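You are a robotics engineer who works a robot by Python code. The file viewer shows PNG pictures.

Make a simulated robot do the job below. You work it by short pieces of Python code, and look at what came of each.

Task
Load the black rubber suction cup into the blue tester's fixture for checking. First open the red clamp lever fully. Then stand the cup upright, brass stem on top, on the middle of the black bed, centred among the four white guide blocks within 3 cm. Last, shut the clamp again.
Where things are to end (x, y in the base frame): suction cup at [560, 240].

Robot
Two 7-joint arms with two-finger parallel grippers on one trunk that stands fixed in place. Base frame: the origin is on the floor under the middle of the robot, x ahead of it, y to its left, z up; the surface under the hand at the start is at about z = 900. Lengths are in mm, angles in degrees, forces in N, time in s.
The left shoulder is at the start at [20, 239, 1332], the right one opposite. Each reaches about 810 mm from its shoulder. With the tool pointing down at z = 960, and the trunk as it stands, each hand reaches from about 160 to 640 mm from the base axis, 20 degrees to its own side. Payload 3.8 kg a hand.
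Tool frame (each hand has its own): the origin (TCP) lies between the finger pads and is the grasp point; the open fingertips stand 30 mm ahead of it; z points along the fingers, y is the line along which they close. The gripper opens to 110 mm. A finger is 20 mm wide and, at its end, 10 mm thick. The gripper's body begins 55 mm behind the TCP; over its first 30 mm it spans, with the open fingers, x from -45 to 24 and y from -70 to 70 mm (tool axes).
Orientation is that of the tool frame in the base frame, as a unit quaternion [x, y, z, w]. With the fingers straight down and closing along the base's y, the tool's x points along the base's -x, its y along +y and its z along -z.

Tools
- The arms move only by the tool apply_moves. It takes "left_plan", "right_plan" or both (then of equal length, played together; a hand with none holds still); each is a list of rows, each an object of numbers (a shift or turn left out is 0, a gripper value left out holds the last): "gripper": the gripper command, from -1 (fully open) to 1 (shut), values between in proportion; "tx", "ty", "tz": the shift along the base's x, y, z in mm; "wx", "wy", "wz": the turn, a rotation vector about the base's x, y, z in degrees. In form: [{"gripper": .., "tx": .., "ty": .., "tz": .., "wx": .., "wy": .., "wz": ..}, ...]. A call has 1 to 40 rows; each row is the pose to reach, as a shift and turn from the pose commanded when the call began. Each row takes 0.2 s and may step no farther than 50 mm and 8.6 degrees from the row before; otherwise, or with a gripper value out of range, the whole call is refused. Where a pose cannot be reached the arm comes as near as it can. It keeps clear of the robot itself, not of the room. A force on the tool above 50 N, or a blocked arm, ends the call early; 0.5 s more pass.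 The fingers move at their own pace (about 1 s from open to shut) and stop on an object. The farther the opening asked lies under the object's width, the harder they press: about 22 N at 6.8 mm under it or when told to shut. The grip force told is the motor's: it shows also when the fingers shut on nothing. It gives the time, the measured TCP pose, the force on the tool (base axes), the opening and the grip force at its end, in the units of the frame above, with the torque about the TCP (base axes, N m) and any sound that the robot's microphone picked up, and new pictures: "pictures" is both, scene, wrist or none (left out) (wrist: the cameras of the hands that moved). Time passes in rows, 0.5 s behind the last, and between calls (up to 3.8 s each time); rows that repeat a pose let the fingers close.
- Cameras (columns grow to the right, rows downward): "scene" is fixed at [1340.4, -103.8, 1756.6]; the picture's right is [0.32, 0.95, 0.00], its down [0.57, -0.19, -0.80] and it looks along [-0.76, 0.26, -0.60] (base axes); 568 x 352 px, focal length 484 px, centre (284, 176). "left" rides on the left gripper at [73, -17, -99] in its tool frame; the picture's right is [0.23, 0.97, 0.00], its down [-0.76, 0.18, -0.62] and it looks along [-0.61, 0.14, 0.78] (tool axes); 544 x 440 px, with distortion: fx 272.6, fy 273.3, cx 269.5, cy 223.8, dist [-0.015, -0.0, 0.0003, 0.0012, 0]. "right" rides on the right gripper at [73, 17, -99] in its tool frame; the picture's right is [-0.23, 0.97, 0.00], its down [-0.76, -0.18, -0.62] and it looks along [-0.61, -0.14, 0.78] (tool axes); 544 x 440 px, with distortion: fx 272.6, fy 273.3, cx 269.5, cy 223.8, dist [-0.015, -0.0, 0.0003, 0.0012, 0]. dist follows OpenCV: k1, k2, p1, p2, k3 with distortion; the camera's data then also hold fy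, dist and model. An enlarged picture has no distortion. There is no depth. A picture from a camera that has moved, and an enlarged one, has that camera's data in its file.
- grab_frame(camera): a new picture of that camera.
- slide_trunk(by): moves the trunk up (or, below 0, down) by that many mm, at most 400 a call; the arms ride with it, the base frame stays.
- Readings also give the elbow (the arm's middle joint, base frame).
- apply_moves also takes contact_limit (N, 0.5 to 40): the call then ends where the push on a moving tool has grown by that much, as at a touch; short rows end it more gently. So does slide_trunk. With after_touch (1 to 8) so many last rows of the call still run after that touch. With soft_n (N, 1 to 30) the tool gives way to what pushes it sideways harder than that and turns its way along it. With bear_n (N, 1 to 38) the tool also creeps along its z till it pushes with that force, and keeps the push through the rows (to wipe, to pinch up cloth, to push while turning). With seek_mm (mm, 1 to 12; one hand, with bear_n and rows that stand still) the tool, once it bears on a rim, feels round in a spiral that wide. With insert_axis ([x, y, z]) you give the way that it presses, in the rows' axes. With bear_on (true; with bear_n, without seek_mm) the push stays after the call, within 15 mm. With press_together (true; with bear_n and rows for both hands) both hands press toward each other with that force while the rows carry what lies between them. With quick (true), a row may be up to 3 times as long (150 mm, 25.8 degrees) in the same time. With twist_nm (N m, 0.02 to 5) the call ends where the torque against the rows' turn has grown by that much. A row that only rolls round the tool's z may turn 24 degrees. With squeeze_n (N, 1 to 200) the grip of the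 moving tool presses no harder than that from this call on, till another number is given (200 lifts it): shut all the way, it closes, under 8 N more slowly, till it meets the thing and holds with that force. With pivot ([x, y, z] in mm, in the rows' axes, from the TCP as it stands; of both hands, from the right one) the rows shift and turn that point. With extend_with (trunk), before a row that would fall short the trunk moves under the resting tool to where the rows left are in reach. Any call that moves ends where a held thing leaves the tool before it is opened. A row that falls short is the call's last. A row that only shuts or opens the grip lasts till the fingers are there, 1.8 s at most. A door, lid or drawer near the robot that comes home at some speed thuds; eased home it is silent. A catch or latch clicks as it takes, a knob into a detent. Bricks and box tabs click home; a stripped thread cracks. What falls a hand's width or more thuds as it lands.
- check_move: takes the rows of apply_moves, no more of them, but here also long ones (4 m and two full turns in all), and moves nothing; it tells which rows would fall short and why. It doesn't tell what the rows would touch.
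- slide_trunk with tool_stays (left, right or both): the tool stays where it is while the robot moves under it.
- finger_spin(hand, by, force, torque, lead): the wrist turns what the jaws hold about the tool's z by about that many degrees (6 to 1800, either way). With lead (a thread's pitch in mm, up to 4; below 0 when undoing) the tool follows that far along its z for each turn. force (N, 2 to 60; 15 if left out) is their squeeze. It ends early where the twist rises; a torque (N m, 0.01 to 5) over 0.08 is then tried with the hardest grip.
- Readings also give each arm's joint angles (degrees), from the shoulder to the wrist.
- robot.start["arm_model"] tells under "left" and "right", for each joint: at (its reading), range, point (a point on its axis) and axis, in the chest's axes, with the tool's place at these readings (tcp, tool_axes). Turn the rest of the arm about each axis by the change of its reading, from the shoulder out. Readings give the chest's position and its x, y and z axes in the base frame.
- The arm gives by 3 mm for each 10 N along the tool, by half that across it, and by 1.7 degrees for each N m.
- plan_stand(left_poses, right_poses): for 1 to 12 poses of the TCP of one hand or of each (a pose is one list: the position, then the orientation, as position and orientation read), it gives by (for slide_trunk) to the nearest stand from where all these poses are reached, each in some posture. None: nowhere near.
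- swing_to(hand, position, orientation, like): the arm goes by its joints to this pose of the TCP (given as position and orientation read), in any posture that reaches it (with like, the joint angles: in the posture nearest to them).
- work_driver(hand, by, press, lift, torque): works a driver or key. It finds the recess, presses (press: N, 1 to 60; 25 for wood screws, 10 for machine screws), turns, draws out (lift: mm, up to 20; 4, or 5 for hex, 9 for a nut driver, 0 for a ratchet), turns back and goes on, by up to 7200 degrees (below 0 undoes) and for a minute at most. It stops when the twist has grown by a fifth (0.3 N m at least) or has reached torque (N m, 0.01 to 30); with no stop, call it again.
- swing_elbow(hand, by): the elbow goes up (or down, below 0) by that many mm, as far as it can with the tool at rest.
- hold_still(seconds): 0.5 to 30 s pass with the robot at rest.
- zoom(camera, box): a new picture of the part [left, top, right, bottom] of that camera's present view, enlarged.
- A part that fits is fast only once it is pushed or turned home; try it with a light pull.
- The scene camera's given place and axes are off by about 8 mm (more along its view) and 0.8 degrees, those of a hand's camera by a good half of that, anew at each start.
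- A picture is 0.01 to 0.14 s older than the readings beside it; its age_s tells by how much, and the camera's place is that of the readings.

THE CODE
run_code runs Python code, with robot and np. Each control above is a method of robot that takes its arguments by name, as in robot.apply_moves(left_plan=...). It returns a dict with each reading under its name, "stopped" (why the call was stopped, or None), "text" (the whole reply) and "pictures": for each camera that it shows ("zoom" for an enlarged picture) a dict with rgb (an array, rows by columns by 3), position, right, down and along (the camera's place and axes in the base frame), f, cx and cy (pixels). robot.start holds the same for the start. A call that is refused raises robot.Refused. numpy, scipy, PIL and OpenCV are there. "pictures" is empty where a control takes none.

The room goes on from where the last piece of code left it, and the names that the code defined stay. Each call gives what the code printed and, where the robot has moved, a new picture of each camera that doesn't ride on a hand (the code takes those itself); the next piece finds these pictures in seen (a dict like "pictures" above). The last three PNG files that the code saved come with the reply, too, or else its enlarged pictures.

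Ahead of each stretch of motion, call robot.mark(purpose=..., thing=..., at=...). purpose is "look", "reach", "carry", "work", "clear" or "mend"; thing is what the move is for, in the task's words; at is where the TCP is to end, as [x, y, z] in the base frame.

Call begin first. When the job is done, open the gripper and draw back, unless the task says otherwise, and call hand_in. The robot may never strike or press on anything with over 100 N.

Request:
begin()

```text
The code runs in /workdir/runs/start0.
time_s: 0.0
left_position: [349.2, 341.8, 1266.1]
left_orientation: [-0.001, 1.0, 0.0, 0.0]
left_contact_force: [-0.2, 0.0, -0.4]
left_torque: [-0.02, 0.0, -0.02]
left_finger_gap: 109.7
left_finger_force: 0.2
left_joint angles: [-19.6, 120.8, 28.0, 119.0, 117.9, -80.8, 39.5]
left_elbow: [103.0, 508.8, 1490.4]
right_position: [476.4, -29.7, 1274.7]
right_orientation: [0.0, 1.0, 0.0, 0.0]
right_contact_force: [0.2, -0.7, 0.2]
right_torque: [0.0, 0.03, -0.01]
right_finger_gap: 110.2
right_finger_force: 0.1
right_joint angles: [101.2, 13.3, -82.3, 78.2, -81.3, 102.1, -113.4]
right_elbow: [333.8, -283.8, 1399.2]
trunk travel left (down, up): [-428.0, 142.0]
chest position: [1.3, -0.1, 1331.6]
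chest axes: [[1.0, 0.0, 0.0], [0.0, 1.0, 0.0], [0.0, 0.0, 1.0]]
at 0 s; pictures: scene
```

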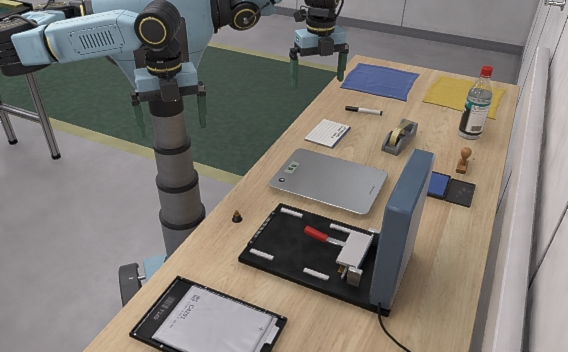

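```python
from PIL import Image
import json
print(robot.start.keys())
print(robot.start['arm_model'])
def save(p,name,scale=1):
    im=Image.fromarray(p['rgb'])
    if scale!=1: im=im.resize((int(im.width*scale),int(im.height*scale)),Image.LANCZOS)
    im.save(name)
def meta(p): return {k:v for k,v in p.items() if k!='rgb'}
z1=robot.zoom(camera='scene',box=[220,140,450,330])['pictures']['zoom']
print(meta(z1),z1['rgb'].shape)
save(z1,'z1.png')
l0=robot.grab_frame(camera='left')['pictures']['left']
r0=robot.grab_frame(camera='right')['pictures']['right']
save(l0,'l0.png',1.5);save(r0,'r0.png',1.5)
print(meta(l0),meta(r0))
```

```text
dict_keys(['stopped', 'text', 'time_s', 'left_position', 'left_orientation', 'left_contact_force', 'left_torque', 'left_finger_gap', 'left_finger_force', 'left_joint angles', 'left_elbow', 'right_position', 'right_orientation', 'right_contact_force', 'right_torque', 'right_finger_gap', 'right_finger_force', 'right_joint angles', 'right_elbow', 'trunk travel left (down, up)', 'chest position', 'chest axes', 'pictures', 'arm_model'])
{'left': {'at': [-19.55, 120.76, 27.99, 119.0, 117.91, -80.79, 39.48], 'range': [[-66.0, 170.0], [-23.0, 147.0], [-147.0, 147.0], [2.0, 144.0], [-164.0, 164.0], [-115.0, 115.0], [-172.0, 172.0]], 'point': [[20.0, 169.8, 0.0], [20.0, 238.8, 0.0], [36.6, 321.9, 46.6], [103.8, 508.8, 157.9], [194.7, 467.9, 156.3], [349.1, 341.1, 124.0], [349.1, 341.1, 69.0]], 'axis': [[0.0, -1.0, 0.0], [0.9423, 0.0, -0.3347], [-0.1712, -0.8593, -0.482], [0.1883, 0.4516, -0.8721], [-0.7628, 0.6266, 0.1598], [-0.6348, -0.7727, -0.0005], [-0.0005, -0.0002, 1.0]], 'slides': [False, False, False, False, False, False, False], 'tcp': [349.2, 341.1, -66.0], 'tool_axes': [[-1.0, -0.0014, -0.0005], [-0.0014, 1.0, 0.0002], [0.0005, 0.0002, -1.0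]]}, 'right': {'at': [101.17, 13.27, -82.28, 78.21, -81.32, 102.14, -113.37], 'range': [[-66.0, 170.0], [-23.0, 147.0], [-147.0, 147.0], [2.0, 144.0], [-164.0, 164.0], [-115.0, 115.0], [-172.0, 172.0]], 'point': [[20.0, -169.8, 0.0], [20.0, -238.8, 0.0], [112.4, -261.0, 18.2], [333.7, -284.3, 66.0], [397.1, -211.3, 90.5], [475.6, -29.8, 133.1], [475.7, -29.8, 78.1]], 'axis': [[0.0, -1.0, 0.0], [0.1938, 0.0, -0.981], [0.9548, -0.2295, 0.1886], [-0.2223, -0.1307, 0.9662], [0.3881, 0.8972, 0.2107], [-0.9177, 0.3973, -0.0012], [0.0013, -0.0001, -1.0]], 'slides': [False, False, False, False, False, False, False], 'tcp': [475.9, -29.8, -56.9], 'tool_axes': [[-1.0, 0.0006, -0.0013], [0.0006, 1.0, -0.0001], [0.0013, -0.0001, -1.0]]}}
{'position': array([1340.4, -103.8, 1756.6]), 'right': array([0.3226, 0.9465, 0.    ]), 'down': array([ 0.5662, -0.193 , -0.8014]), 'along': array([-0.7585,  0.2585, -0.5982]), 'f': 895.9, 'cx': 189.5, 'cy': 66.7, 'age_s': 0.02} (352, 568, 3)
{'position': array([ 277.1,  325.2, 1365.5]), 'right': array([-2.296e-01,  9.733e-01,  2.000e-04]), 'down': array([0.7611, 0.1794, 0.6233]), 'along': array([ 0.6066,  0.1432, -0.782 ]), 'f': 272.6, 'cx': 269.5, 'cy': 223.8, 'fy': 273.3, 'dist': array([-0.015 , -0.    ,  0.0003,  0.0012,  0.    ]), 'model': 'radial', 'age_s': 0.02} {'position': array([ 403.1,  -13.6, 1373. ]), 'right': array([2.285e-01, 9.735e-01, 6.000e-04]), 'down': array([ 0.7612, -0.179 ,  0.6234]), 'along': array([ 0.607 , -0.1419, -0.782 ]), 'f': 272.6, 'cx': 269.5, 'cy': 223.8, 'fy': 273.3, 'dist': array([-0.015 , -0.    ,  0.0003,  0.0012,  0.    ]), 'model': 'radial', 'age_s': 0.03}
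at 0 s; pictures: z1.png, l0.png, r0.png
```

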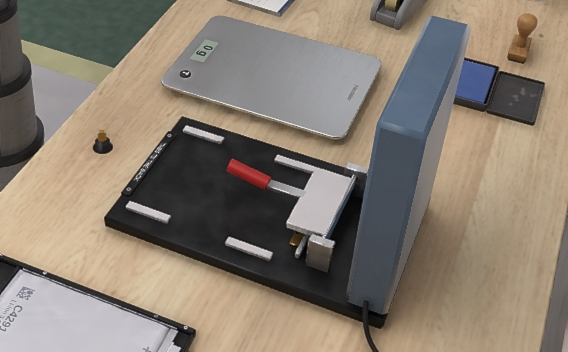

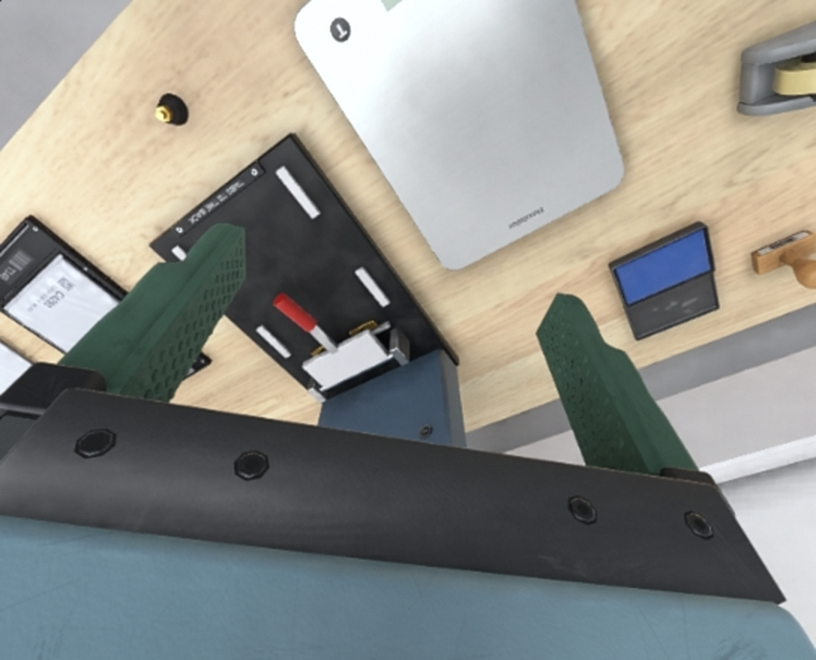

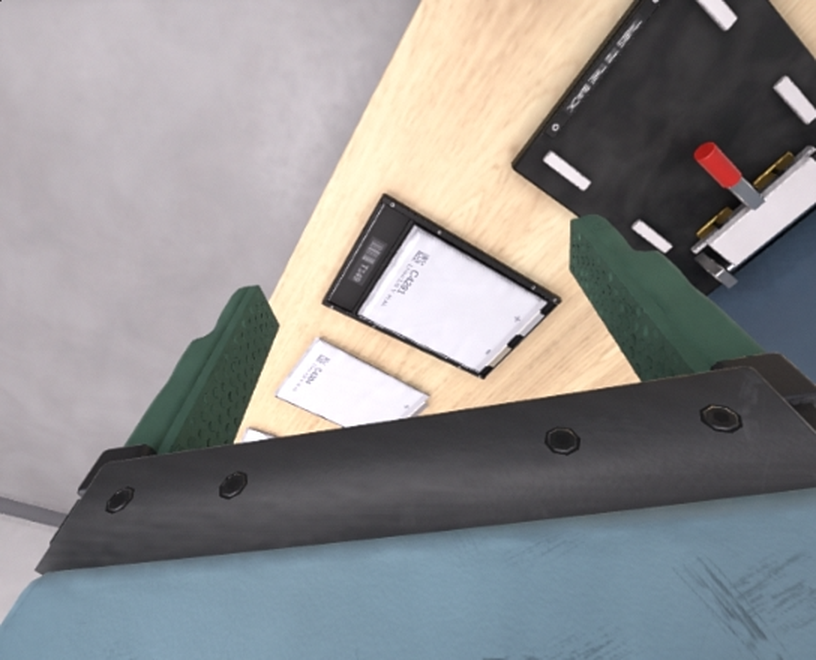

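```python
zs=robot.zoom(camera='scene',box=[295,215,400,295])['pictures']['zoom']
zl=robot.zoom(camera='left',box=[160,170,310,290])['pictures']['zoom']
zr=robot.zoom(camera='right',box=[414,80,544,210])['pictures']['zoom']
save(zs,'zs.png',2);save(zl,'zl.png',2);save(zr,'zr.png',2)
for z in (zs,zl,zr): print(meta(z),z['rgb'].shape)
```

```text
{'position': array([1340.4, -103.8, 1756.6]), 'right': array([0.3226, 0.9465, 0.    ]), 'down': array([ 0.5662, -0.193 , -0.8014]), 'along': array([-0.7585,  0.2585, -0.5982]), 'f': 2127.6, 'cx': 4.6, 'cy': -171.6, 'age_s': 0.02} (352, 568, 3)
{'position': array([ 277.1,  325.2, 1365.5]), 'right': array([-2.296e-01,  9.733e-01,  2.000e-04]), 'down': array([0.7611, 0.1794, 0.6233]), 'along': array([ 0.6066,  0.1432, -0.782 ]), 'f': 985.0, 'cx': 397.5, 'cy': 198.4, 'age_s': 0.02} (442, 544, 3)
{'position': array([ 403.1,  -13.6, 1373. ]), 'right': array([2.285e-01, 9.735e-01, 6.000e-04]), 'down': array([ 0.7612, -0.179 ,  0.6234]), 'along': array([ 0.607 , -0.1419, -0.782 ]), 'f': 910.0, 'cx': -402.2, 'cy': 487.7, 'age_s': 0.03} (442, 544, 3)
at 0 s; pictures: zs.png, zl.png, zr.png
```

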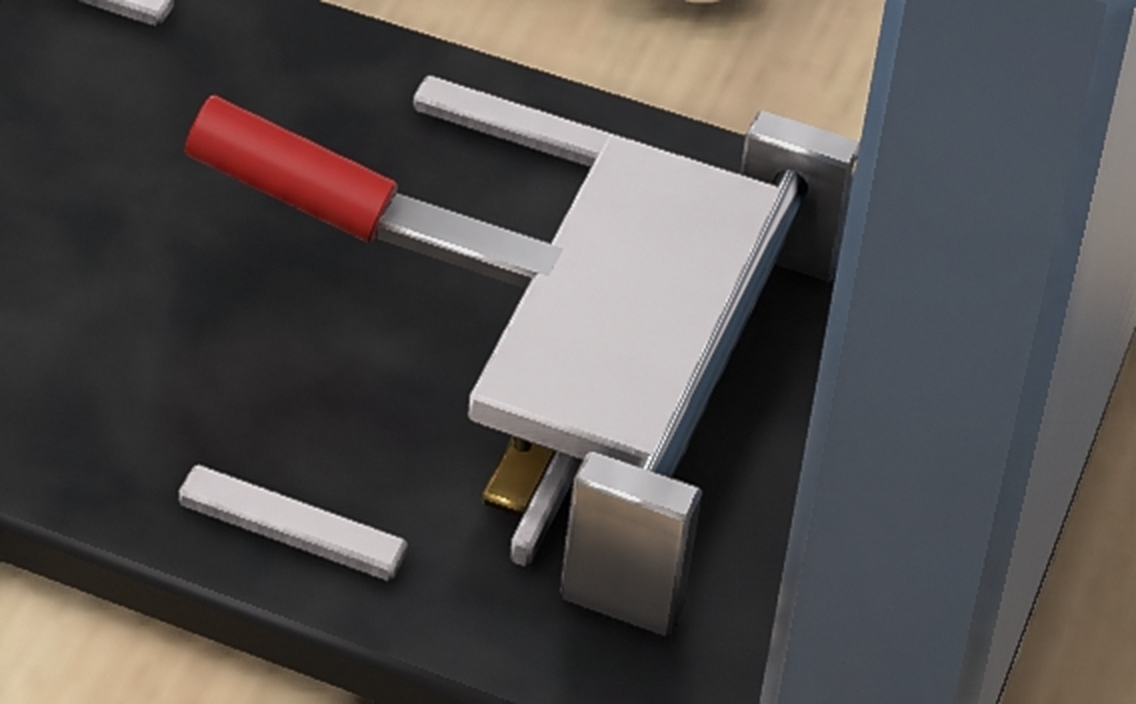

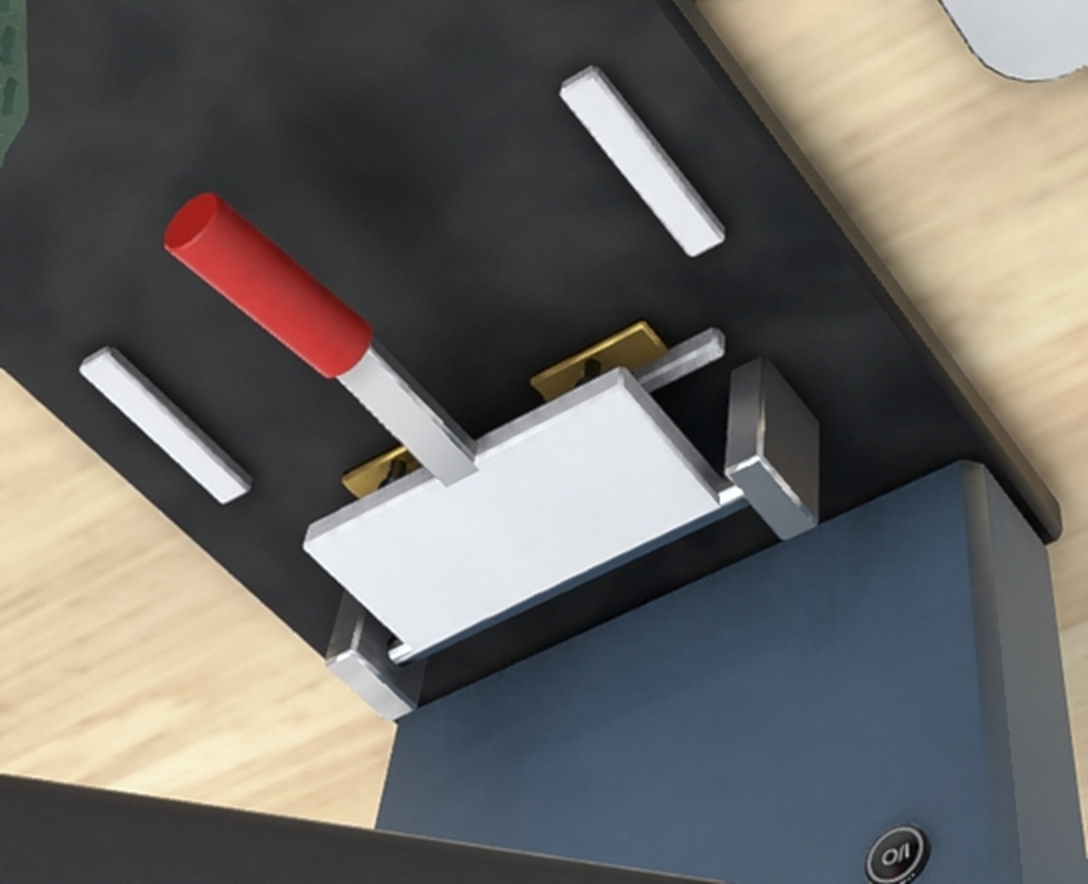

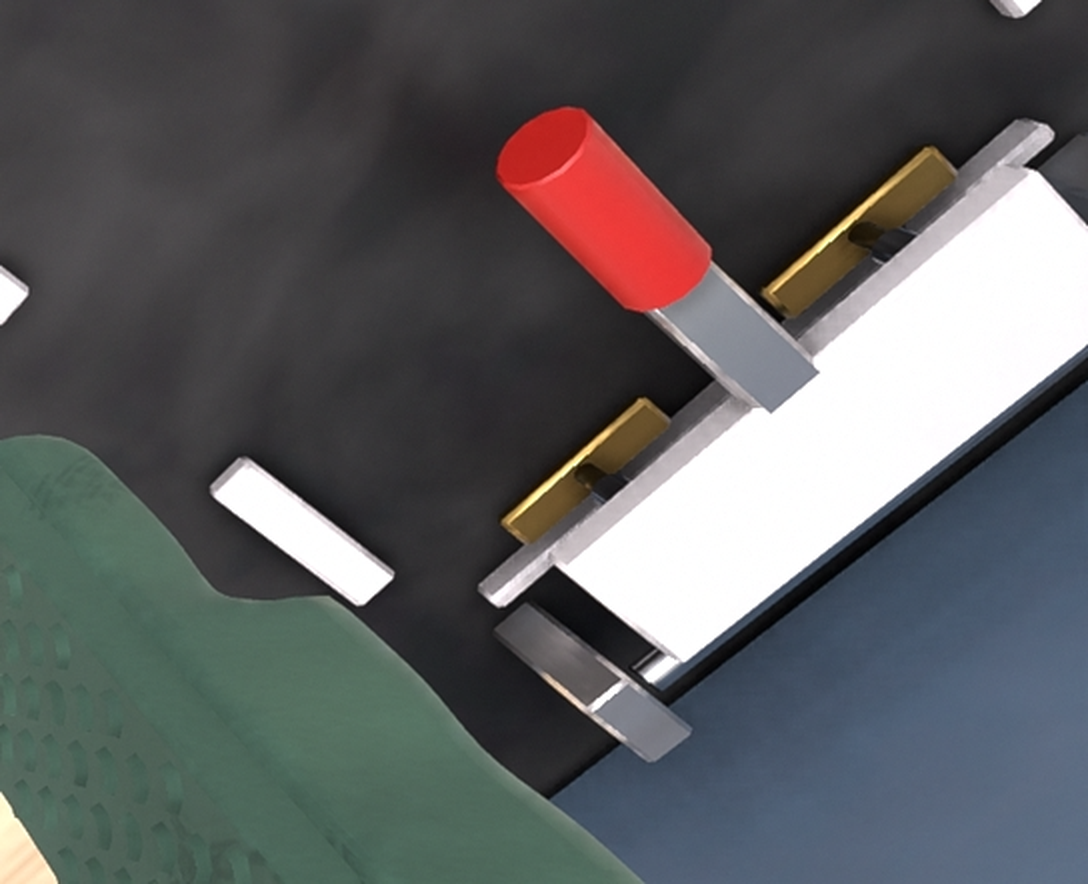

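```python
import cv2
def ray(p,u,v):
    if 'dist' in p:
        K=np.array([[p['f'],0,p['cx']],[0,p['fy'],p['cy']],[0,0,1.]])
        x,y=cv2.undistortPoints(np.array([[[u,v]]],float),K,np.array(p['dist']))[0,0]
    else:
        x=(u-p['cx'])/p['f'];y=(v-p['cy'])/p['f']
    d=np.array(p['along'])+x*np.array(p['right'])+y*np.array(p['down'])
    return np.array(p['position'],float),d/np.linalg.norm(d)
def tri(obs):
    A=np.zeros((3,3));b=np.zeros(3);rs=[ray(*o) for o in obs]
    for o,d in rs:
        M=np.eye(3)-np.outer(d,d);A+=M;b+=M@o
    X=np.linalg.solve(A,b)
    return X,[round(float(np.linalg.norm(np.cross(X-o,d))),1) for o,d in rs]
def onz(p,u,v,z):
    o,d=ray(p,u,v);return o+d*(z-o[2])/d[2]
def proj(p,X):
    q=np.array(X)-p['position'];x=q@p['right']/(q@p['along']);y=q@p['down']/(q@p['along'])
    if 'dist' in p:
        k1,k2,p1,p2,k3=p['dist'];r2=x*x+y*y;s=1+k1*r2+k2*r2*r2
        x,y=x*s+2*p1*x*y+p2*(r2+2*x*x),y*s+p1*(r2+2*y*y)+2*p2*x*y
    return np.array([p['cx']+p['f']*x,p['cy']+p.get('fy',p['f'])*y])
np.set_printoptions(precision=1,suppress=True)
F={'tip':[(200,125),(192,221),(542,146)],
'hbase':[(384,208),(348,352),(668,272)],
'pf-':[(472,398),(305,545),(556,565)],
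'pf+':[(612,137),(622,370),(1029,170)],
'pr-':[(648,455),(412,650),(682,660)],
'pr+':[(778,187),(720,503),None],
'barroot-':[(550,275),(444,484),(772,411)],
'barroot+':[(563,249),(479,468),(818,373)],
'post-fo':[(580,475),(328,662),(590,712)],
'post-ro':[(690,512),(392,720),(652,761)],
'post-ri':[(702,487),(417,708),(692,732)],
'g-r_end':[(399,552),(236,494),(377,589)],
'g-r_beg':[(190,479),(96,360),(229,476)],
'g+r_beg':[(423,87),(578,80),None],
'stop-':[(521,542),None,(490,595)],
}
for k,v in F.items():
    obs=[(p,uv[0]/2,uv[1]/2) for p,uv in zip((zs,zl,zr),v) if uv]
    print(k,*tri(obs), tri(obs[1:])[0] if len(obs)==3 else '')
zc=robot.zoom(camera='scene',box=[207,196,267,236])['pictures']['zoom']
zlc=robot.zoom(camera='left',box=[74,40,154,105])['pictures']['zoom']
zlb=robot.zoom(camera='left',box=[80,60,330,300])['pictures']['zoom']
save(zc,'zc.png',2);save(zlc,'zlc.png',2);save(zlb,'zlb.png',2)
```

```text
tip [562.4 232.  970.3] [15.5, 12.7, 3.8] [570.2 242.4 960.6]
hbase [599.5 270.6 962.4] [15.6, 13.5, 3.5] [609.8 282.4 950.8]
pf- [670.  264.4 961.8] [15.0, 14.2, 2.8] [684.5 276.3 947.8]
pf+ [592.  340.3 961.5] [15.1, 13.1, 5.5] [603.4 354.6 948.2]
pr- [702.5 298.2 964.3] [15.6, 14.0, 3.8] [717.8 311.4 951.3]
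pr+ [623.  373.5 962.6] [14.5, 14.5] 
barroot- [637.3 300.6 964.4] [14.9, 12.9, 3.9] [648.8 312.9 953.1]
barroot+ [629.7 308.4 964.3] [15.4, 13.5, 4.1] [641.9 321.6 951.8]
post-fo [708.5 275.6 969.8] [14.8, 13.7, 4.2] [724.9 288.  955.8]
post-ro [728.  295.7 969.9] [14.5, 14.2, 4.1] [746.6 309.  954.6]
post-ri [721.  302.6 969.9] [14.8, 13.9, 4.0] [738.  315.9 956. ]
g-r_end [686.4 239.8 930.3] [15.4, 13.6, 3.8] [700.7 250.8 916. ]
g-r_beg [646.1 198.6 928.6] [15.5, 13.6, 3.2] [658.3 208.3 914.8]
g+r_beg [524.4 315.1 927.5] [14.5, 14.5] 
stop- [692.9 258.9 938.1] [6.7, 6.7]
at 0 s; pictures: zc.png, zlc.png, zlb.png
```

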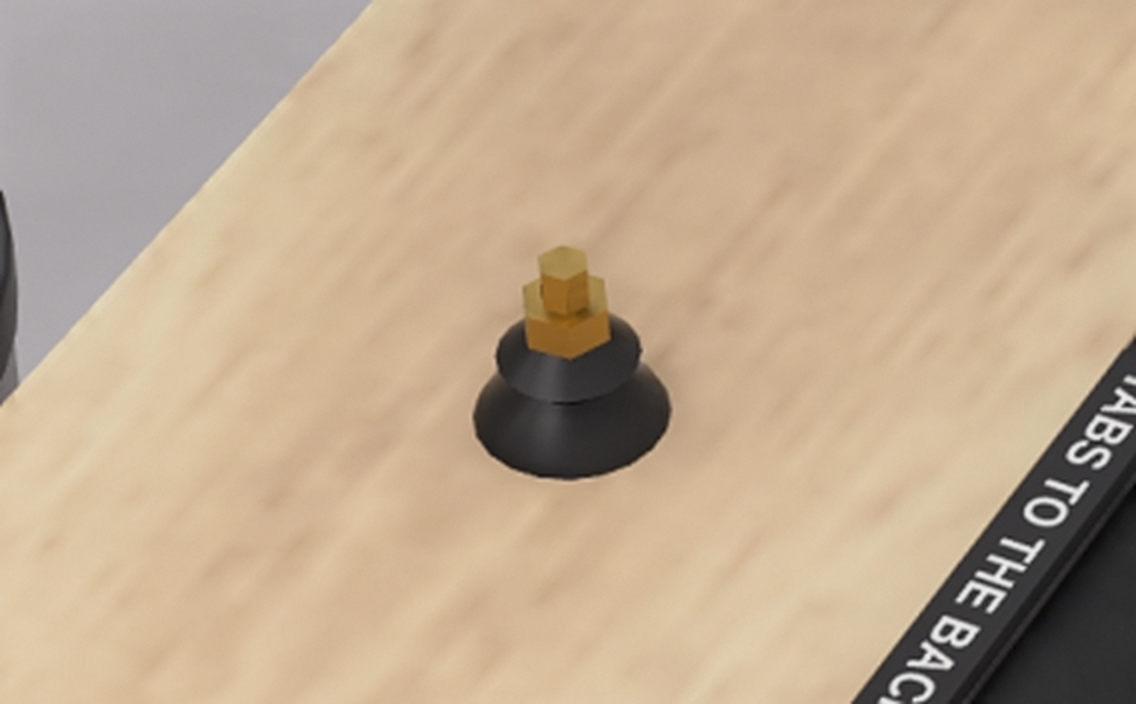

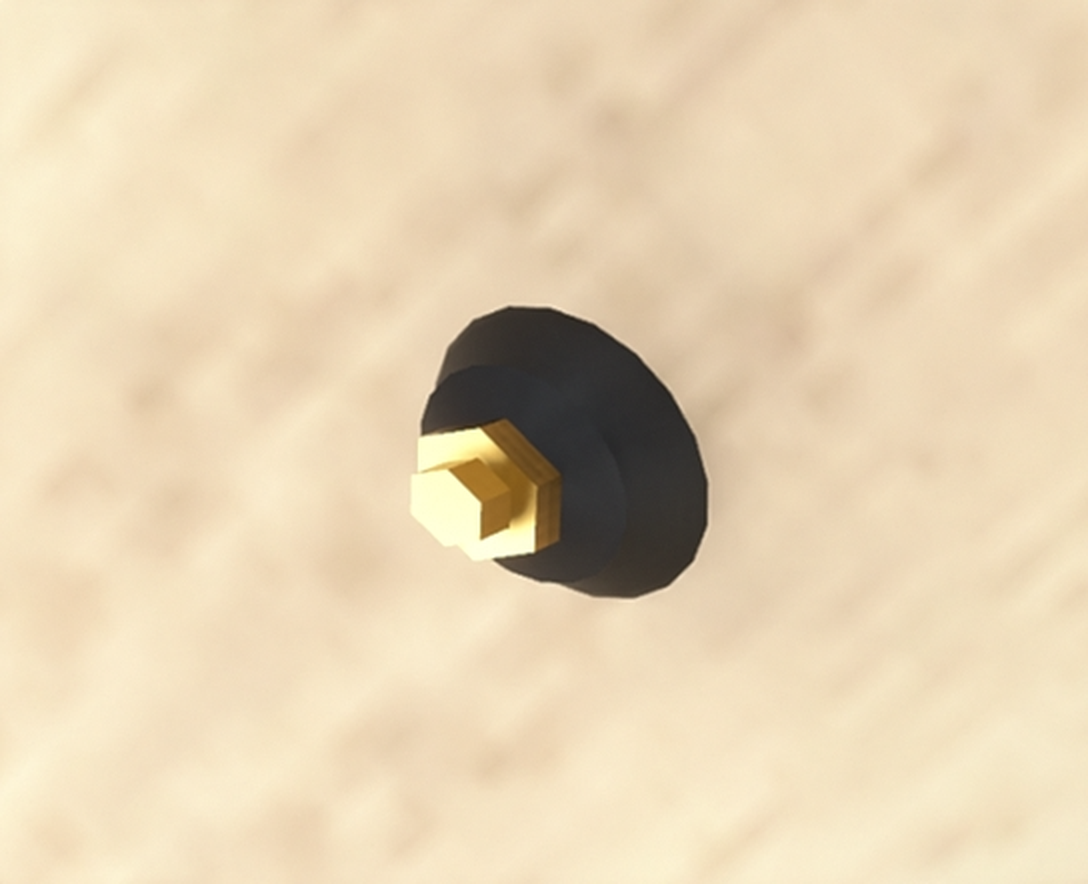

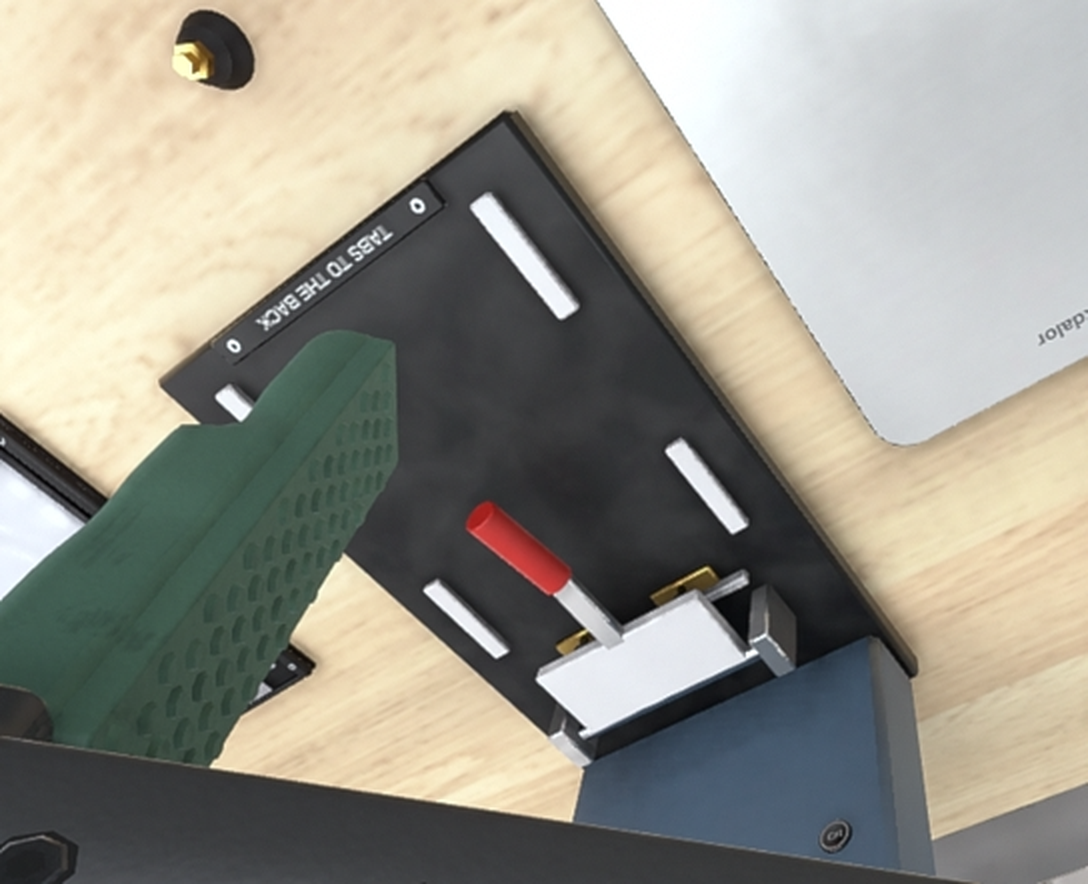

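```python
zt=robot.zoom(camera='scene',box=[330,140,470,325])['pictures']['zoom']
zgl=robot.zoom(camera='scene',box=[270,25,370,90])['pictures']['zoom']
zgr=robot.zoom(camera='scene',box=[115,60,225,140])['pictures']['zoom']
save(zt,'zt.png',2.5);save(zgl,'zgl.png',2);save(zgr,'zgr.png',2)
for nm,p,c in (('L',zgl,robot.start['left_position']),('R',zgr,robot.start['right_position'])):
    for s in (-1,1):
        print(nm,s,2*proj(p,np.array(c)+[0,s*60,-30]))
```

```text
L -1 [381.6 651.3]
L 1 [874.6 575.3]
R -1 [401.2 660.7]
R 1 [922.8 573. ]
at 0 s; pictures: zt.png, zgl.png, zgr.png
```

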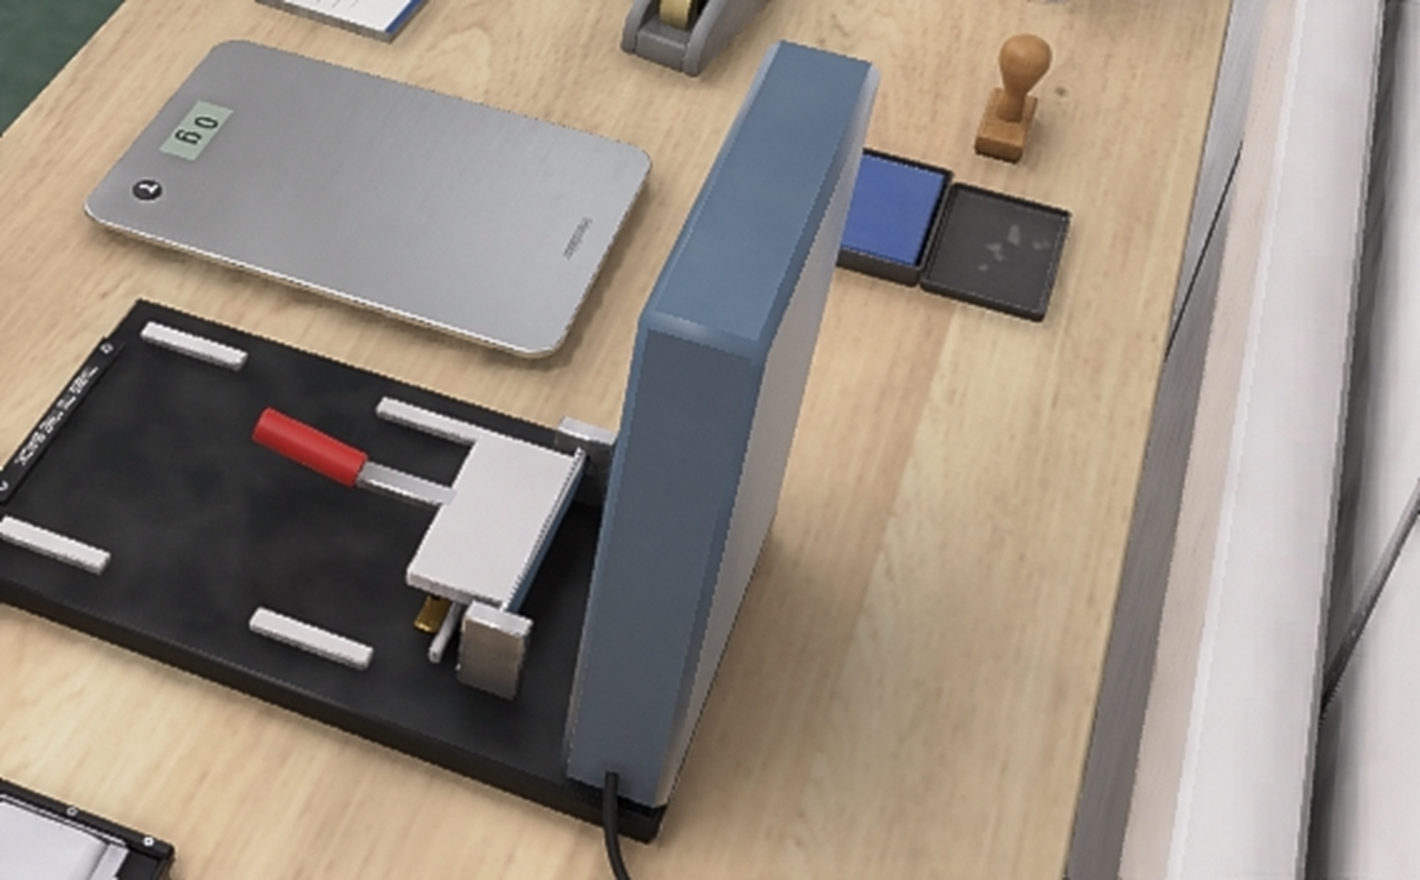

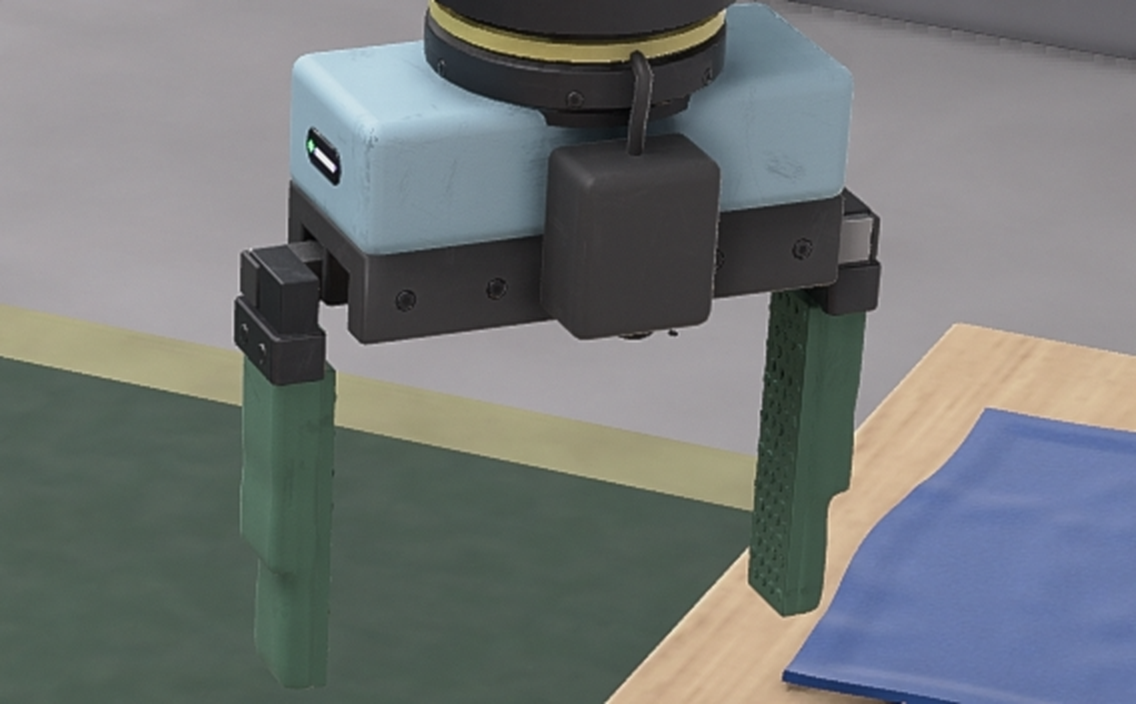

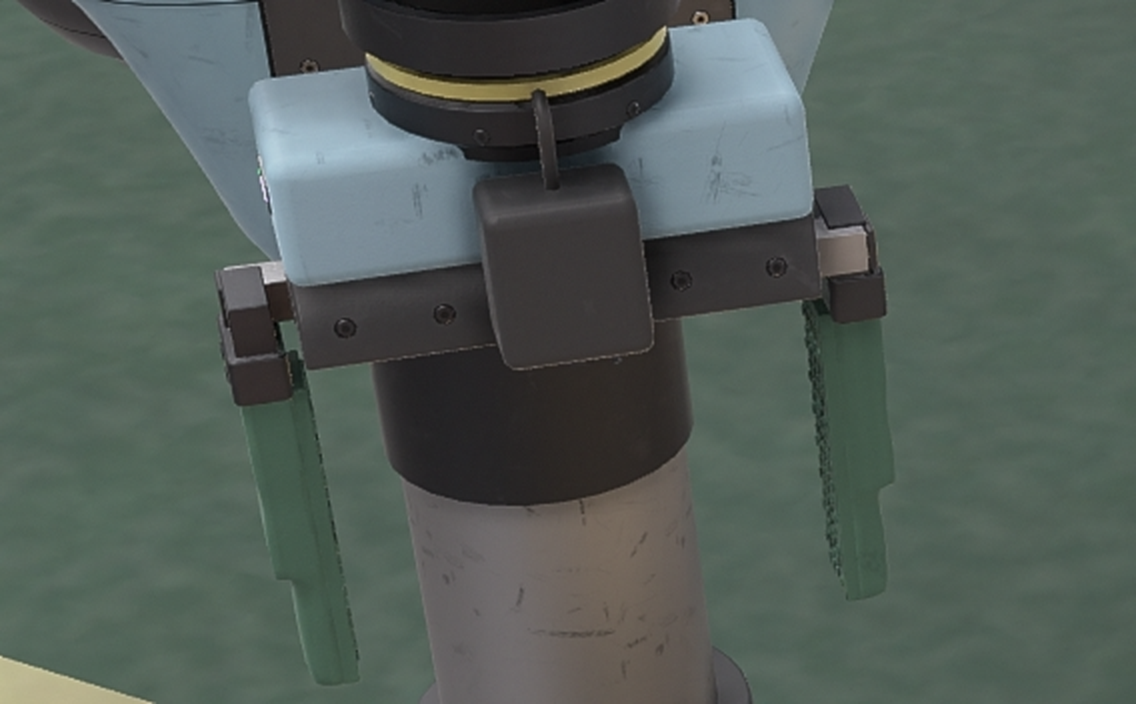

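```python
from scipy.spatial.transform import Rotation as R
from scipy.optimize import least_squares
# views: (picture, camera id, display scale)
OBS={}
def add(name,p,cam,uv,sc=2): OBS.setdefault(name,[]).append((p,cam,(uv[0]+.5)/sc-.5,(uv[1]+.5)/sc-.5))
for k,v in F.items():
    for p,c,uv in zip((zs,zl,zr),'slr',v):
        if uv: add(k,p,c,uv)
add('cuptop',zc,'s',(562,262));add('cuptop',zlc,'l',(446,507))
add('cupbase',zc,'s',(572,413));add('cupbase',zlc,'l',(572,452))
add('g+f_beg',zt,'s',(148,328),2.5);add('g+f_beg',zlb,'l',(481,202))
add('g+f_end',zt,'s',(242,355),2.5);add('g+f_end',zlb,'l',(569,314));add('g+f_end',r0,'r',(729,24),1.5)
add('g-f_end',zt,'s',(105,557),2.5);add('g-f_end',r0,'r',(587,186),1.5)
add('g-f_beg',zt,'s',(5,523),2.5);add('g-f_beg',r0,'r',(548,156),1.5);add('g-f_beg',zlb,'l',(222,391))
add('bed+f',zt,'s',(139,300),2.5);add('bed+f',zlb,'l',(506,112))
add('bed-f',z1,'s',(104,218),1);add('bed-f',zlb,'l',(160,384));add('bed-f',r0,'r',(513,165),1.5)
add('g+r_end',zl,'l',(708,247));add('g+r_end',r0,'r',(813,119),1.5)
KN={}
Lp=np.array(robot.start['left_position']);Rp=np.array(robot.start['right_position'])
for nm,p,c,s,uv in (('L-',zgl,Lp,-1,(305,686)),('L+',zgl,Lp,1,(802,613)),('R-',zgr,Rp,-1,(338,683)),('R+',zgr,Rp,1,(866,597))):
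    KN[nm]=c+[9,s*60,-30];add(nm,p,'s',uv)
def corr(p,e):
    B=np.array([p['right'],p['down'],p['along']]).T
    B2=B@R.from_rotvec(np.radians(e[3:])).as_matrix()
    q=dict(p);q['position']=np.array(p['position'])+B@e[:3];q['right'],q['down'],q['along']=B2.T
    return q
def BA(extra=None,verbose=True):
    names=[k for k in OBS if k not in KN and len(OBS[k])>1]
    X0=[tri([(p,u,v) for p,c,u,v in OBS[k]])[0] for k in names]
    def un(x): return {c:x[6*i:6*i+6] for i,c in enumerate('slr')},{**KN,**{k:x[18+3*i:21+3*i] for i,k in enumerate(names)}}
    def res(x):
        E,P=un(x);r=[];cache={}
        for k in P:
            for p,c,u,v in OBS[k]:
                if id(p) not in cache: cache[id(p)]=corr(p,E[c])
                q=cache[id(p)]
                d=np.linalg.norm(P[k]-q['position'])
                sig=np.hypot(0.8,0.5*p['f']/d)
                r+=list((proj(q,P[k])-[u,v])/sig)
        r+=list(E['s']/[6,6,10,.6,.6,.6])+list(E['l']/[3,3,4,.35,.35,.35])+list(E['r']/[3,3,4,.35,.35,.35])
        g=[P[k][2] for k in P if k.startswith('g')]
        r+=list((np.array(g)-np.mean(g))/0.7)
        if extra: r+=list(extra(P))
        return np.array(r)
    s=least_squares(res,np.r_[np.zeros(18),np.ravel(X0)],loss='soft_l1')
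    E,P=un(s.x)
    if verbose:
        print('cost',s.cost,len(s.fun))
        for c in E: print(c,np.round(E[c],2).tolist())
    return E,P
E,P=BA()
for k in P: print(k,P[k])
print(np.mean([P[k] for k in P if k.startswith('g')],0))
```

```text
cost 22.64842745634052 160
s [-0.47, 0.29, -7.58, 0.1, 1.01, -0.28]
l [-2.0, -1.1, -1.18, -0.03, -0.58, 0.31]
r [0.29, 0.14, 0.25, 0.1, 0.26, -0.2]
L- [ 358.2  281.8 1236.1]
L+ [ 358.2  401.8 1236.1]
R- [ 485.4  -89.7 1244.7]
R+ [ 485.4   30.3 1244.7]
tip [563.6 237.4 970.1]
hbase [601.6 276.  961.6]
pf- [672.5 269.3 960.9]
pf+ [595.5 346.5 960.5]
pr- [705.6 303.4 963.6]
pr+ [630.  379.4 963.5]
barroot- [640.1 306.4 963.4]
barroot+ [632.6 314.  963.3]
post-fo [711.6 280.4 969.2]
post-ro [731.7 300.5 969. ]
post-ri [724.6 307.6 969. ]
g-r_end [688.7 244.6 929.6]
g-r_beg [647.5 203.2 928.8]
g+r_beg [529.  321.9 929.2]
stop- [697.  274.2 930.9]
cuptop [403.6 108.2 931.7]
cupbase [403.3 108.4 901.5]
g+f_beg [431.1 223.5 929.5]
g+f_end [472.3 263.7 929.5]
g-f_end [589.2 145.9 929.7]
g-f_beg [549.  105.  929.4]
bed+f [395.7 230.3 920.3]
bed-f [555.8  71.  920.6]
g+r_end [571.2 363.3 929.4]
[559.8 233.9 929.4]
at 0 s; pictures: none, as the robot has not moved
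```

```python
def frame(P):
    u=sum(P[f'g{s}r_end']-P[f'g{s}f_beg'] for s in '+-');u[2]=0;u/=np.linalg.norm(u)
    a=np.array([-u[1],u[0],0]);C=np.mean([P[k] for k in P if k.startswith('g')],0);C[2]=0
    return u,a,C
U,A,C=frame(P);Z=np.array([0,0,1.])
def loc(X): X=np.array(X)-C;return np.array([X@U,X@A,X[2]])
def glob(l): return C+l[0]*U+l[1]*A+l[2]*Z
print(np.degrees(np.arctan2(U[1],U[0])))
for k in P: print(k,loc(P[k]))
def onplane(p,c,uv,sc,n,X0):
    o,d=ray(corr(p,E[c]),(uv[0]+.5)/sc-.5,(uv[1]+.5)/sc-.5);return o+d*((X0-o)@n)/(d@n)
print('axle+ s',loc(onplane(zs,'s',(790,185),2,A,glob([0,63,0]))))
print('axle- l',loc(onplane(zl,'l',(395,655),2,A,glob([0,-64,0]))))
print('axle- r',loc(onplane(zr,'r',(645,676),2,A,glob([0,-64,0]))))
b=onplane(zt,'s',(566,778),2.5,Z,Z*920.5);print('tester bottom front',loc(b))
print('tester bottom front l',loc(onplane(zl,'l',(962,460),2,Z,Z*920.5)),loc(onplane(zl,'l',(600,625),2,Z,Z*920.5)))
print('tester top front',loc(onplane(zt,'s',(642,315),2.5,A,b)),loc(onplane(zt,'s',(762,345),2.5,A,b)))
print('button',loc(onplane(zl,'l',(897,855),2,U,b)))
for uv in ((213,97),(186,152),(397,183),(371,240)): print(loc(onplane(zs,'s',uv,2,A,glob([0,0,0]))))
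d=np.linalg.norm(P['tip']-zs['position']);print('dia',np.hypot(27,56)/2*d/zs['f'])
d=(P['cuptop']-zc['position'])@zc['along'];print('cup',np.array([197,145,86,48])/2*d/zc['f'])
```

```text
44.94450505122139
L- [-108.8  176.3 1236.1]
L+ [ -24.   261.2 1236.1]
R- [-281.2 -176.5 1244.7]
R+ [-196.4  -91.6 1244.7]
tip [  5.3  -0.2 970.1]
hbase [ 59.4   0.3 961.6]
pf- [104.9 -54.6 960.9]
pf+ [104.8  54.4 960.5]
pr- [152.4 -53.8 963.6]
pr+ [152.5  53.3 963.5]
barroot- [108.   -5.4 963.4]
barroot+ [108.2   5.3 963.3]
post-fo [140.4 -74.3 969.2]
post-ro [168.7 -74.3 969. ]
post-ri [168.8 -64.2 969. ]
g-r_end [ 98.8 -83.6 929.6]
g-r_beg [ 40.5 -83.7 928.8]
g+r_beg [ 40.4  84.  929.2]
stop- [125.6 -68.4 930.9]
cuptop [-199.3   21.4  931.7]
cupbase [-199.4   21.7  901.5]
g+f_beg [-98.4  83.6 929.5]
g+f_end [-40.9  82.9 929.5]
g-f_end [-41.3 -83.1 929.7]
g-f_beg [-98.7 -83.6 929.4]
bed+f [-118.7  113.4  920.3]
bed-f [-117.9 -112.5  920.6]
g+r_end [ 99.5  83.5 929.4]
axle+ s [153.6  63.  956.3]
axle- l [155.4 -64.  958.5]
axle- r [-214.2  -64.  1305.8]
tester bottom front [ 202.9 -104.1  920.5]
tester bottom front l [207.7 101.2 920.5] [206.8 -30.3 920.5]
tester top front [ 199.2 -104.1 1193.5] [ 245.1 -104.1 1196.2]
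button [ 202.9   76.  1058.6]
[  8.3  -0.  980.9]
[  1.3   0.  957.7]
[ 62.2  -0.  972. ]
[ 56.4   0.  948.3]
dia 16.90176543601276
cup [29.1 21.4 12.7  7.1]
at 0 s; pictures: none, as the robot has not moved
```

```python
last=robot.start
def ori(th,yaw=0):
    t=np.radians(th);z=U*np.sin(t)-Z*np.cos(t);y=A;x=np.cross(y,z)
    return R.from_rotvec(Z*np.radians(yaw))*R.from_matrix(np.array([x,y,z]).T)
def gv(w): return float(np.clip(1-2*w/110,-1,1))
cmd=[np.array(last['left_position'],float),R.from_quat(last['left_orientation'])]
def rows(poses):
    out=[]
    for p,r,g in poses:
        t=p-cmd[0];w=np.degrees((r*cmd[1].inv()).as_rotvec())
        d=dict(tx=t[0],ty=t[1],tz=t[2],wx=w[0],wy=w[1],wz=w[2]);d={k:float(v) for k,v in d.items()}
        if g is not None: d['gripper']=float(g)
        out.append(d)
    return out
H=np.array([154.5,0,957.5]);G0=np.array([27,0,966.7])
def gp(phi,G=None):
    G=G0 if G is None else G
    d=G-H;c,s=np.cos(np.radians(phi)),np.sin(np.radians(phi))
    return glob(H+[c*d[0]+s*d[2],d[1],-s*d[0]+c*d[2]])
def lp(phi,th,back=10,G=None):
    r=ori(th);return gp(phi,G)-back*r.as_matrix()[:,2],r
plan=[(*lp(0,45,85),None),(*lp(0,45),None)]+[(*lp(p,45-p/9),None) for p in (20,40,60,80,95)]+[(*lp(90,35,80),None),(np.array([403,108,1010.]),ori(0),None),(np.array([403,108,947.]),ori(0),None),(np.array([480,170,1010.]),ori(0),None),(np.array([560,236,967.]),ori(0),None),(*lp(90,35,80),None)]
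print(robot.check_move(left_plan=rows(plan))['text'])
for p in plan: print(p[0])
```

```text
left hand would fall short: row 1, 2, 3, 4, 5, 6, 7, 8, 9, 10, 11, 12, 13 (row 1: joint 1, 2 at its end (1 is at the shoulder); short by 95.0 mm and 18.0 degrees; another posture of the arm reaches the last pose; with extend_with the robot looks for a place from which the rows are in reach)
[ 536.3  210.5 1026.8]
[573.9 248.  973.8]
[ 581.7  255.8 1017.1]
[ 599.6  273.6 1054.1]
[ 625.2  299.2 1080.4]
[ 655.7  329.6 1092.7]
[ 679.5  353.3 1092. ]
[ 643.1  317.1 1150.5]
[ 403.  108. 1010.]
[403. 108. 947.]
[ 480.  170. 1010.]
[560. 236. 967.]
[ 643.1  317.1 1150.5]
at 0 s; pictures: scene
```

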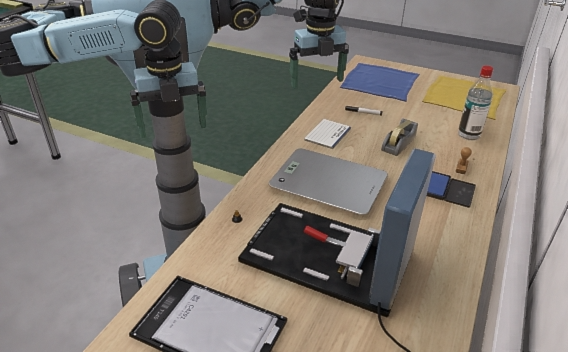

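```python
AM=robot.start['arm_model']
def fk(h,q,chest=None,pts=False):
    m=AM[h];chest=np.array(robot.start['chest position']) if chest is None else chest
    Rm=np.eye(3);t=np.zeros(3);ps=[]
    for i in range(7):
        p=np.array(m['point'][i]);a=np.array(m['axis'][i]);a=a/np.linalg.norm(a)
        ps.append(Rm@p+t+chest)
        Ri=cv2.Rodrigues(a*np.radians(q[i]-m['at'][i]))[0]
        t=t+Rm@(p-Ri@p);Rm=Rm@Ri
    T=Rm@np.array(m['tcp'])+t+chest;O=Rm@np.array(m['tool_axes']).T
    return (T,O,ps) if pts else (T,O)
def ik(h,p,r,q0,chest=None,w=0.02):
    lo,hi=np.array(AM[h]['range']).T;M=r.as_matrix()
    def f(q):
        T,O=fk(h,q,chest)
        return np.r_[T-p,3*np.degrees(R.from_matrix(O@M.T).as_rotvec()),w*(q-q0)]
    s=least_squares(f,np.clip(q0,lo+3.1,hi-3.1),bounds=(lo+3,hi-3),max_nfev=60)
    return s.x,np.linalg.norm(s.fun[:6])
rng=np.random.default_rng(0)
for h,dz in (('left',0),('right',0),('right',-150)):
    ch=np.array(robot.start['chest position'])+[0,0,dz]
    lo,hi=np.array(AM[h]['range']).T;sol=[]
    for i in range(25):
        q,e=ik(h,*lp(0,45,85),rng.uniform(lo,hi) if i else np.array(AM[h]['at']),ch)
        if e<1: sol.append((np.abs(q-AM[h]['at']).max(),q))
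    print(h,dz,AM[h]['at'])
    for d,q in sorted(sol,key=lambda s:s[0]): print(round(d),q,fk(h,q,ch,True)[2][3])
poses=[list(map(float,np.r_[p,r.as_quat()])) for p,r,g in plan[:12]]
print(robot.plan_stand(left_poses=poses)['text']);print(robot.plan_stand(right_poses=poses)['text'])
```

```text
left 0 [-19.55, 120.76, 27.99, 119.0, 117.91, -80.79, 39.48]
117 [  43.1   21.9  -54.6   93.1    0.8 -103.8   86.5] [ 244.4  336.7 1118.3]
119 [ 68.9  29.1 -91.3  93.1  29.  -96.9 112.2] [ 297.2  370.  1224.3]
151 [ 25.2  -1.3 -20.6  93.1 -32.7 -94.9  56. ] [ 183.6  221.1 1051.9]
165 [ 21.7 -16.5  -5.1  93.1 -47.4 -84.1  43.3] [ 162.8  144.9 1055.9]
168 [ 101.8   13.8 -140.3   93.1   59.9  -70.7  138.4] [ 336.8  297.6 1374.3]
179 [  21.5  -20.    -1.5   93.1  129.5   81.2 -139.2] [ 159.7  127.7 1060.7]
179 [  21.5  -20.    -1.5   93.1  129.5   81.2 -139.3] [ 159.7  127.7 1060.7]
182 [  31.    10.   -34.1   93.1  161.   100.9 -111.5] [ 207.5  278.3 1069.7]
253 [  86.4   25.3 -116.    93.1 -135.3   86.6  -54. ] [ 322.7  352.7 1299.7]
256 [  83.3   26.6 -111.4   93.1 -138.1   88.8  -56.4] [ 318.7  358.4 1285.7]
279 [  58.6   28.2  -77.1   93.1 -161.   100.9  -76.8] [ 278.8  365.9 1182.1]
right 0 [101.17, 13.27, -82.28, 78.21, -81.32, 102.14, -113.37]
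60 [  62.9  -11.6  -81.2   56.  -141.1   45.5 -149.2] [ 299.3 -145.5 1194.4]
66 [  75.3  -12.  -102.9   56.  -128.1   36.1 -135.1] [ 318.8 -143.5 1246.5]
79 [  88.   -17.8 -127.    56.  -114.9   23.5 -119.6] [ 320.3 -117.9 1303.6]
82 [  90.9  -20.  -132.9   56.  -111.9   20.  -115.5] [ 317.1 -108.2 1315.9]
153 [ 70.8 -11.3 -95.1  56.   47.4 -39.7  39.9] [ 313.6 -146.6 1227.3]
157 [ 45.  -20.  -47.2  56.   16.1 -55.2   7. ] [ 244.4 -108.3 1136.7]
165 [  80.9  -13.8 -113.2   56.    57.7  -31.    51.5] [ 322.2 -135.5 1271.9]
171 [  85.8  -16.3 -122.5   56.    62.9  -25.9   57.4] [ 321.8 -124.3 1293.8]
178 [  90.9  -20.  -132.9   56.    68.1  -20.    64.4] [ 317.1 -108.2 1315.9]
right -150 [101.17, 13.27, -82.28, 78.21, -81.32, 102.14, -113.37]
53 [  89.6   -8.2  -93.4   67.  -117.    49.4 -138.7] [ 336.3 -164.  1177.5]
75 [ 110.   -15.  -123.9   67.   -90.3   27.2 -130. ] [ 313.7 -131.9 1270.3]
83 [ 116.4  -20.  -134.7   67.   -75.4   18.7 -132.9] [ 295.4 -108.8 1294.6]
163 [ 76.3  -9.6 -74.2  67.   48.1 -61.2  31.6] [ 327.5 -157.2 1115.4]
164 [ 75.2  -9.9 -72.6  66.9  46.8 -62.   30.6] [ 326.  -155.7 1110.4]
175 [ 59.7 -18.5 -48.3  66.9  25.8 -73.2  14.4] [ 289.3 -115.7 1048. ]
176 [ 59.2 -19.  -47.3  66.9  24.9 -73.5  13.6] [ 287.3 -113.5 1046.1]
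176 [ 58.  -20.  -45.3  66.9  23.  -74.2  12.1] [ 283.2 -108.9 1042.5]
176 [ 58.  -20.  -45.3  66.9  23.  -74.2  12.1] [ 283.2 -108.9 1042.5]
by: -100.0
by: None
at 0 s; pictures: scene
```

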